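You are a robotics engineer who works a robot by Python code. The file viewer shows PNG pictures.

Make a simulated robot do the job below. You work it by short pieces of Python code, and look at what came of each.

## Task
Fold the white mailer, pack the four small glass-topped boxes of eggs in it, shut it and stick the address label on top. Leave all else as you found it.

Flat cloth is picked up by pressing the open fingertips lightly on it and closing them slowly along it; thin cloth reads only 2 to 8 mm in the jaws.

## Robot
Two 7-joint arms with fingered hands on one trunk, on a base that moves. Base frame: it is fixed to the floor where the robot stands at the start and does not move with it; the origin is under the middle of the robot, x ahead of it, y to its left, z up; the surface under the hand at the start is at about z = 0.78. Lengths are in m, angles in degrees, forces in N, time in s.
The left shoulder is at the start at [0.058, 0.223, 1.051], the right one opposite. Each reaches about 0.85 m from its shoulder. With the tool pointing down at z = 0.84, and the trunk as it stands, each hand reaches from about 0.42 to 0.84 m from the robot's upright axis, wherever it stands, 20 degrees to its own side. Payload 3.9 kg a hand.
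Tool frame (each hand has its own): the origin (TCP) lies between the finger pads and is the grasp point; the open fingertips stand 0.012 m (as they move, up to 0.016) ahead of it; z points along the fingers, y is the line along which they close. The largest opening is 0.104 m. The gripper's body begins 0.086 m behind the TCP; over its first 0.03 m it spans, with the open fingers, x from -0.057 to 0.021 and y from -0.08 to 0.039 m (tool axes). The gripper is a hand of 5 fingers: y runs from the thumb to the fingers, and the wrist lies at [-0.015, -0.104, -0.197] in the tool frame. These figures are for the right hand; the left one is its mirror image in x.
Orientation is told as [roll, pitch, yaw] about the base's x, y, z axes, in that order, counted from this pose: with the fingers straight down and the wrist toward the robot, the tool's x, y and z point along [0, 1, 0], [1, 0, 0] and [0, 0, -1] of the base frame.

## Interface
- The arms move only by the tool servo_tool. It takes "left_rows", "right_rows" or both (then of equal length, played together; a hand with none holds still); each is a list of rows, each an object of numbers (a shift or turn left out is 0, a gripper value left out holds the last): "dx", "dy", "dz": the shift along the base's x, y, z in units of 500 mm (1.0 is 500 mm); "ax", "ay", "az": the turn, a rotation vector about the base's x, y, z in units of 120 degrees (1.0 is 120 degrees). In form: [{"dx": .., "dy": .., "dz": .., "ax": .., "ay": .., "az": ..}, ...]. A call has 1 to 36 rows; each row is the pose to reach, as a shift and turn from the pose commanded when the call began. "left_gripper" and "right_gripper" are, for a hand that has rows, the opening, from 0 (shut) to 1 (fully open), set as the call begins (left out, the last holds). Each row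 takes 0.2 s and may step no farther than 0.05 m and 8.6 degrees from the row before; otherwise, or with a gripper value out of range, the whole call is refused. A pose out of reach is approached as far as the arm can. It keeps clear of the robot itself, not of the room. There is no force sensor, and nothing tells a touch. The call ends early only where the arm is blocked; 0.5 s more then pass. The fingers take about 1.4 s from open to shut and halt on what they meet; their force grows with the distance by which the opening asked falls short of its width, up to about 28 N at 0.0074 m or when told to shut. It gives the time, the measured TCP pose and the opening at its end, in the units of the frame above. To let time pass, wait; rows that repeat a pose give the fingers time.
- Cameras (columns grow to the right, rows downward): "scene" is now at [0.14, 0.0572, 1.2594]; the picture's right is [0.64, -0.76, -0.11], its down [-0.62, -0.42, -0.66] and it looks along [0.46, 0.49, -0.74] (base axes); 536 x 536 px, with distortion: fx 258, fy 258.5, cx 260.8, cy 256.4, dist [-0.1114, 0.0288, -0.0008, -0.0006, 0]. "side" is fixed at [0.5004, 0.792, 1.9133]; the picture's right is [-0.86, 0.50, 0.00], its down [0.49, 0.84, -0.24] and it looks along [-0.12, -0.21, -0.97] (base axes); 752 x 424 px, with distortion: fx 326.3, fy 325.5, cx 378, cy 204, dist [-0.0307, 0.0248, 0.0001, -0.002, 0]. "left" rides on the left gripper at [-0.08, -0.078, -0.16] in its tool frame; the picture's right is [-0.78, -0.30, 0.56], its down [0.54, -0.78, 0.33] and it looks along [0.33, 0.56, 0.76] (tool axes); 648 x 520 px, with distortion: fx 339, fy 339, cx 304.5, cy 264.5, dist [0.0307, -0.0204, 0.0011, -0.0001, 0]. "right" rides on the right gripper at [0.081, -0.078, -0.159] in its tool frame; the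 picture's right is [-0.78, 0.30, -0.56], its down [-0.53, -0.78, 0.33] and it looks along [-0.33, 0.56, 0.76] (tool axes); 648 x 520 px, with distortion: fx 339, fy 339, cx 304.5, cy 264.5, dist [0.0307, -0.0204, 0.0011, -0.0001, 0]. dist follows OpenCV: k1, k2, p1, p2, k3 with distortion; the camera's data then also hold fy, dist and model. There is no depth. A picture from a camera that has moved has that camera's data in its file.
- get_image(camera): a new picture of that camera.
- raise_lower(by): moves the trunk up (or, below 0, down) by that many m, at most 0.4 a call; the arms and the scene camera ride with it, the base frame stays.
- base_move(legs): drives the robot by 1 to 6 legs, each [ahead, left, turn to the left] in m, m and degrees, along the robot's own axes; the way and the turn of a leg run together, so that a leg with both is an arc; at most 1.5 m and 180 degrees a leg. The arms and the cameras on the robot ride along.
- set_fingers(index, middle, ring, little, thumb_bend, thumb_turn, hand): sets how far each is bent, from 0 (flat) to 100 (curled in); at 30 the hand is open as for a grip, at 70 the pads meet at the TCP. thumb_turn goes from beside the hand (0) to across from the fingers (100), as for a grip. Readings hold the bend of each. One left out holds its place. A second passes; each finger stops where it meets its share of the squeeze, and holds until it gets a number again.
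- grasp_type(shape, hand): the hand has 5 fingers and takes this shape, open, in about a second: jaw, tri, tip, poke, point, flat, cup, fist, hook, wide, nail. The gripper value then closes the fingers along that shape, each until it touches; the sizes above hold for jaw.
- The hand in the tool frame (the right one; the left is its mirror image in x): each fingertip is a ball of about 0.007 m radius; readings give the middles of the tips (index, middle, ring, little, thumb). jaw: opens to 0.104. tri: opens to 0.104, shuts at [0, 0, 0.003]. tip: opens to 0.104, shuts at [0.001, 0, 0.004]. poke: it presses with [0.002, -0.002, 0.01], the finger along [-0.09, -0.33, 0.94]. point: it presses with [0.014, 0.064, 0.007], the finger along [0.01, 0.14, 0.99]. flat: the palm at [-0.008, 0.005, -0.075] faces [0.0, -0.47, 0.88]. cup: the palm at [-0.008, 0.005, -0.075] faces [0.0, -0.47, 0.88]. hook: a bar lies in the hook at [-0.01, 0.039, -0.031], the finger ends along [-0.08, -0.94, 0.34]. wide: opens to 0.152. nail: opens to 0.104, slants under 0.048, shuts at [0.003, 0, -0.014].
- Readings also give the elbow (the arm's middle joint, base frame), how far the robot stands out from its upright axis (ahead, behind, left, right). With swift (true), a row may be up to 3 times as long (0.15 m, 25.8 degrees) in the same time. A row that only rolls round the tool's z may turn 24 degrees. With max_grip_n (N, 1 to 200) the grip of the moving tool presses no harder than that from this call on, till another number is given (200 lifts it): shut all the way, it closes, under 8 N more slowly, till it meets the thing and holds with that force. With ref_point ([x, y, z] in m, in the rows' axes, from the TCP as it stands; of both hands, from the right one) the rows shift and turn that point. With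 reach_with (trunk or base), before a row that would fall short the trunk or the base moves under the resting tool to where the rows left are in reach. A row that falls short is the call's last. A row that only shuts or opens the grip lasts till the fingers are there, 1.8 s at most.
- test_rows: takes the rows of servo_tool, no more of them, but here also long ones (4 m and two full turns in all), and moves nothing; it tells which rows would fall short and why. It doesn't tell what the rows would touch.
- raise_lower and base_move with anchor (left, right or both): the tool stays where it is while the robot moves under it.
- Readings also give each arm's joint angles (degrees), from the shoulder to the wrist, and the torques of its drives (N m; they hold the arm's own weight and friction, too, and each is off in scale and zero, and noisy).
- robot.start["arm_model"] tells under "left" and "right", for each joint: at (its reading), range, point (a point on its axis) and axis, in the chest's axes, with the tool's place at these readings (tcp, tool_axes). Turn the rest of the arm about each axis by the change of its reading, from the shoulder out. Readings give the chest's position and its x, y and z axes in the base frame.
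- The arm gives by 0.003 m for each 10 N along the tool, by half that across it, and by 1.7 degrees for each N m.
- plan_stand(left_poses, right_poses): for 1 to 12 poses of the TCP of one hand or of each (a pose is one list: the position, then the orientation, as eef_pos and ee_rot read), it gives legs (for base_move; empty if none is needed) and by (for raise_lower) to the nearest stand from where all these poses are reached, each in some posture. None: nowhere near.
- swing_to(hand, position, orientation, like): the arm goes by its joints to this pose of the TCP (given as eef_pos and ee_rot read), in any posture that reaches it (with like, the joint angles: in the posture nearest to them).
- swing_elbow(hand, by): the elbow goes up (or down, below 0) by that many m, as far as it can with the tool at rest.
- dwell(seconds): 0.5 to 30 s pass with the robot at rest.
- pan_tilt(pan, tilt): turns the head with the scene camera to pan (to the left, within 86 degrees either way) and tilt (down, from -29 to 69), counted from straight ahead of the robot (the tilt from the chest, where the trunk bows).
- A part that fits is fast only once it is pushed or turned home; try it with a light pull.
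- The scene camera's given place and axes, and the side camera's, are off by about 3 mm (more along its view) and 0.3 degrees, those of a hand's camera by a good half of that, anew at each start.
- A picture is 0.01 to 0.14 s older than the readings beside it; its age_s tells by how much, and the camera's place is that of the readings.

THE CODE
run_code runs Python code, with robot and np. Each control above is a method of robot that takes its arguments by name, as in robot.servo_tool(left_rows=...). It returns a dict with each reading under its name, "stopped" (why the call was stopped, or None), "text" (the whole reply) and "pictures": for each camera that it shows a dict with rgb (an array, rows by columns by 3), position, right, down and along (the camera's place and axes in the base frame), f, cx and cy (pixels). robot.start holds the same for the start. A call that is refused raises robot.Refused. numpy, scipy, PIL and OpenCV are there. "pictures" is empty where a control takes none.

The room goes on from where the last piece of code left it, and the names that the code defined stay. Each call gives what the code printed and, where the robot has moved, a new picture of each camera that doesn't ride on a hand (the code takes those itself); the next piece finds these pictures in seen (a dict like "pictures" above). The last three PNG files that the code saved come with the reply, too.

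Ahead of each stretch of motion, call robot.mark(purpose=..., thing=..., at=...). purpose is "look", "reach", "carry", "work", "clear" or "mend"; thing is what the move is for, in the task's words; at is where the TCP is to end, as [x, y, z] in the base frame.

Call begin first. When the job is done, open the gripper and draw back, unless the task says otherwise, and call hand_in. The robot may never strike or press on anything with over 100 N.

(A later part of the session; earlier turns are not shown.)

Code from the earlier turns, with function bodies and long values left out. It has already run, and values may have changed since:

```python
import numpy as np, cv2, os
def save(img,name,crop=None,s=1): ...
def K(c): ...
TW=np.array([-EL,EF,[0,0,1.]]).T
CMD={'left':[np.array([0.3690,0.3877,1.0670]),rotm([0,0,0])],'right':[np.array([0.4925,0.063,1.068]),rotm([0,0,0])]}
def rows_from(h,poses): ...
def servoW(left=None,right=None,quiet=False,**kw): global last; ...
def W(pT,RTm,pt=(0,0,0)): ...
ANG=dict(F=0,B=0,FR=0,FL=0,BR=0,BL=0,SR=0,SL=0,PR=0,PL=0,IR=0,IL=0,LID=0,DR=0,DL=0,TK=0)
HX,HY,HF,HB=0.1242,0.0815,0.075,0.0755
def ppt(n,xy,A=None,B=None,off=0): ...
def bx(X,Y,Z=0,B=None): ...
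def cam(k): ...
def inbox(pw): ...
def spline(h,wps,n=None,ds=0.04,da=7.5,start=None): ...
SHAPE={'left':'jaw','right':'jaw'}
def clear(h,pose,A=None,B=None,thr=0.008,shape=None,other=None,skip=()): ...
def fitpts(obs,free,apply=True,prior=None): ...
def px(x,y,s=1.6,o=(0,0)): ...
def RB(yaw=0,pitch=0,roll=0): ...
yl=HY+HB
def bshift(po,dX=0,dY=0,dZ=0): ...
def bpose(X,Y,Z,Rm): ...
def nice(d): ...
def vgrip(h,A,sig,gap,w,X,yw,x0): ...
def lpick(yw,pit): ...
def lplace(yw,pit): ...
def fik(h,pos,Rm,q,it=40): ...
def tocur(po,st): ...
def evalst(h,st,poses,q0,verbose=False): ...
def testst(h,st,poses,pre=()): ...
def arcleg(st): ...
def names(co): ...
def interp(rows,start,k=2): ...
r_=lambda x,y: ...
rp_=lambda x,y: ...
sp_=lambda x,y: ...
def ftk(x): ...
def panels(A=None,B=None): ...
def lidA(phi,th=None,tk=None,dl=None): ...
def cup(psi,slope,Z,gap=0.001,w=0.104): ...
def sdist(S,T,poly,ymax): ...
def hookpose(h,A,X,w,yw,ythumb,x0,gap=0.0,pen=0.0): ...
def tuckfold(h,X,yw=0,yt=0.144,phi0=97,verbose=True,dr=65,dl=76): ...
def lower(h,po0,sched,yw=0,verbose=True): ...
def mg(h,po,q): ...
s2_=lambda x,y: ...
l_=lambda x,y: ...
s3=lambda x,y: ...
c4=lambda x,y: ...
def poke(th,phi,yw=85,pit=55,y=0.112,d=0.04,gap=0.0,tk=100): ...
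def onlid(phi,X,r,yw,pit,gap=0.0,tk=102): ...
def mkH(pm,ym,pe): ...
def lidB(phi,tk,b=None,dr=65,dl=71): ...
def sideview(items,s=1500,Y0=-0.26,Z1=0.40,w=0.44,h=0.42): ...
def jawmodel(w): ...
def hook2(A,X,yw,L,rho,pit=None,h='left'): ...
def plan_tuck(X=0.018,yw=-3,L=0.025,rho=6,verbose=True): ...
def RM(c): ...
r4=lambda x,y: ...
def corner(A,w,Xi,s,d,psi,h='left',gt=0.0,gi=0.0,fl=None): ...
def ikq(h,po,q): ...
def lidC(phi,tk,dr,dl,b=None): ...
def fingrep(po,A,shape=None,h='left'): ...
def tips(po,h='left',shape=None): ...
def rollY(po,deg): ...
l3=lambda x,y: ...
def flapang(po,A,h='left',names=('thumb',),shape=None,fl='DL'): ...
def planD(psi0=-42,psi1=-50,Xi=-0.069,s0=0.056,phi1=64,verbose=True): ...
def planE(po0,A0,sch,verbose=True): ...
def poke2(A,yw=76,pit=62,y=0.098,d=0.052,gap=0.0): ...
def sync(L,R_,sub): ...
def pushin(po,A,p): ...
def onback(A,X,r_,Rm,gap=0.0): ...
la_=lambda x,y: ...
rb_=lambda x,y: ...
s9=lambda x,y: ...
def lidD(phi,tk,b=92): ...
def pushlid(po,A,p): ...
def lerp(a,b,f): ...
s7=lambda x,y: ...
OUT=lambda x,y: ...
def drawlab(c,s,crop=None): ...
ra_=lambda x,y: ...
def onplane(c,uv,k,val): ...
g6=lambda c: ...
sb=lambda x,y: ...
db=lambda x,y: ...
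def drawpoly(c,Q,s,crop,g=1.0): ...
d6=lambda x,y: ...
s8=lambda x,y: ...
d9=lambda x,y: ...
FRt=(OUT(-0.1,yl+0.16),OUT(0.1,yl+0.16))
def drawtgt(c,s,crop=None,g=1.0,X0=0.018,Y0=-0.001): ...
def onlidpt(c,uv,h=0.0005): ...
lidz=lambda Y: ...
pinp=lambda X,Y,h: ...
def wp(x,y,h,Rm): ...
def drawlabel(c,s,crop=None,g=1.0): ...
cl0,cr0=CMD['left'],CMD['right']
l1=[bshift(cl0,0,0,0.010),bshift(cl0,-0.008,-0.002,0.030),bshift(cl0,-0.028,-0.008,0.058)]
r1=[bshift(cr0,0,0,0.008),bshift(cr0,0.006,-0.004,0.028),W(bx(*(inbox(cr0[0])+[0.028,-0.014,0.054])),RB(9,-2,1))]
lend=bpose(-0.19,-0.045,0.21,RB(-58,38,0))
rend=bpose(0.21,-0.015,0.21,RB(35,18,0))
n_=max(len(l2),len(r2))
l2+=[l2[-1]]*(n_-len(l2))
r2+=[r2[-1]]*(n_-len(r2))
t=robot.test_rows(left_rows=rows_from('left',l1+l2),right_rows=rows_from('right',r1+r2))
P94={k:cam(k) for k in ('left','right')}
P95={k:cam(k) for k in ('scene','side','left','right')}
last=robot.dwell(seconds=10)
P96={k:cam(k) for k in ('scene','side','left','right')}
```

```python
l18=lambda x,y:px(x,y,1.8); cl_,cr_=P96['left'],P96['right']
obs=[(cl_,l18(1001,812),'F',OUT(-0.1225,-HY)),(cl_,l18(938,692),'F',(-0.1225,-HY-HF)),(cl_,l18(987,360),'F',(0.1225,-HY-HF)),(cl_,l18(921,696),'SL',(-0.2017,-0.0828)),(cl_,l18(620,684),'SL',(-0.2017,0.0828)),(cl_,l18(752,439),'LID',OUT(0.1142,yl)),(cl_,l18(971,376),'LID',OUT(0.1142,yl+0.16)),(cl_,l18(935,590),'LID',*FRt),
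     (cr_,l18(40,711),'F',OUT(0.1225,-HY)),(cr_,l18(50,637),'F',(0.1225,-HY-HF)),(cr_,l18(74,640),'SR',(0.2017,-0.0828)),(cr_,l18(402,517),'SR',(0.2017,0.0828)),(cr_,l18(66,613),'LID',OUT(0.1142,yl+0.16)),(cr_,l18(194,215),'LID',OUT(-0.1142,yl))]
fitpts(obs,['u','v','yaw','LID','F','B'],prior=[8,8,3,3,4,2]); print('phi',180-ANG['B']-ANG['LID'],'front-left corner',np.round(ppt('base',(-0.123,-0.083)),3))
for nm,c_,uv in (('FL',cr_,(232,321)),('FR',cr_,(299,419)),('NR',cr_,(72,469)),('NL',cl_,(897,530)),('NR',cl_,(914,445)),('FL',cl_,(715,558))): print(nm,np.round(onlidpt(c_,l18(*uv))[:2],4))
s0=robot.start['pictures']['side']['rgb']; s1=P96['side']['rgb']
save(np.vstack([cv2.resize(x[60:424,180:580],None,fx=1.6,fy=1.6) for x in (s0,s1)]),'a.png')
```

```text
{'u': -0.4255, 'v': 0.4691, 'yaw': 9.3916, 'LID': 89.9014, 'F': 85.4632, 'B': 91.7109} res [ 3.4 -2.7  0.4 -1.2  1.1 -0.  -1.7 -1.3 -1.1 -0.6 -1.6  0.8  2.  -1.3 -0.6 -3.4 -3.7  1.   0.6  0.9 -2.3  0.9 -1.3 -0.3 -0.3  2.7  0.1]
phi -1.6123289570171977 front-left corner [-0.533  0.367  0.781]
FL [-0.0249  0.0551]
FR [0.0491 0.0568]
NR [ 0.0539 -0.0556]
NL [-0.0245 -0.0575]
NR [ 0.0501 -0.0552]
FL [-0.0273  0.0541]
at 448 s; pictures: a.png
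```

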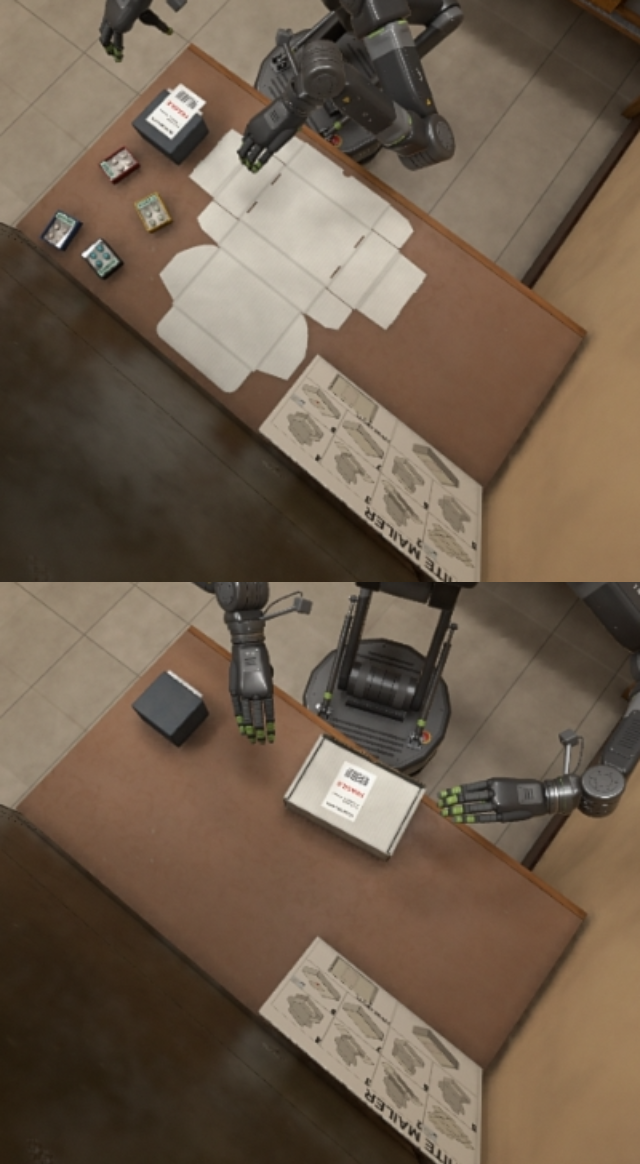

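Request:
hand_in()

```text
Handed in.
```

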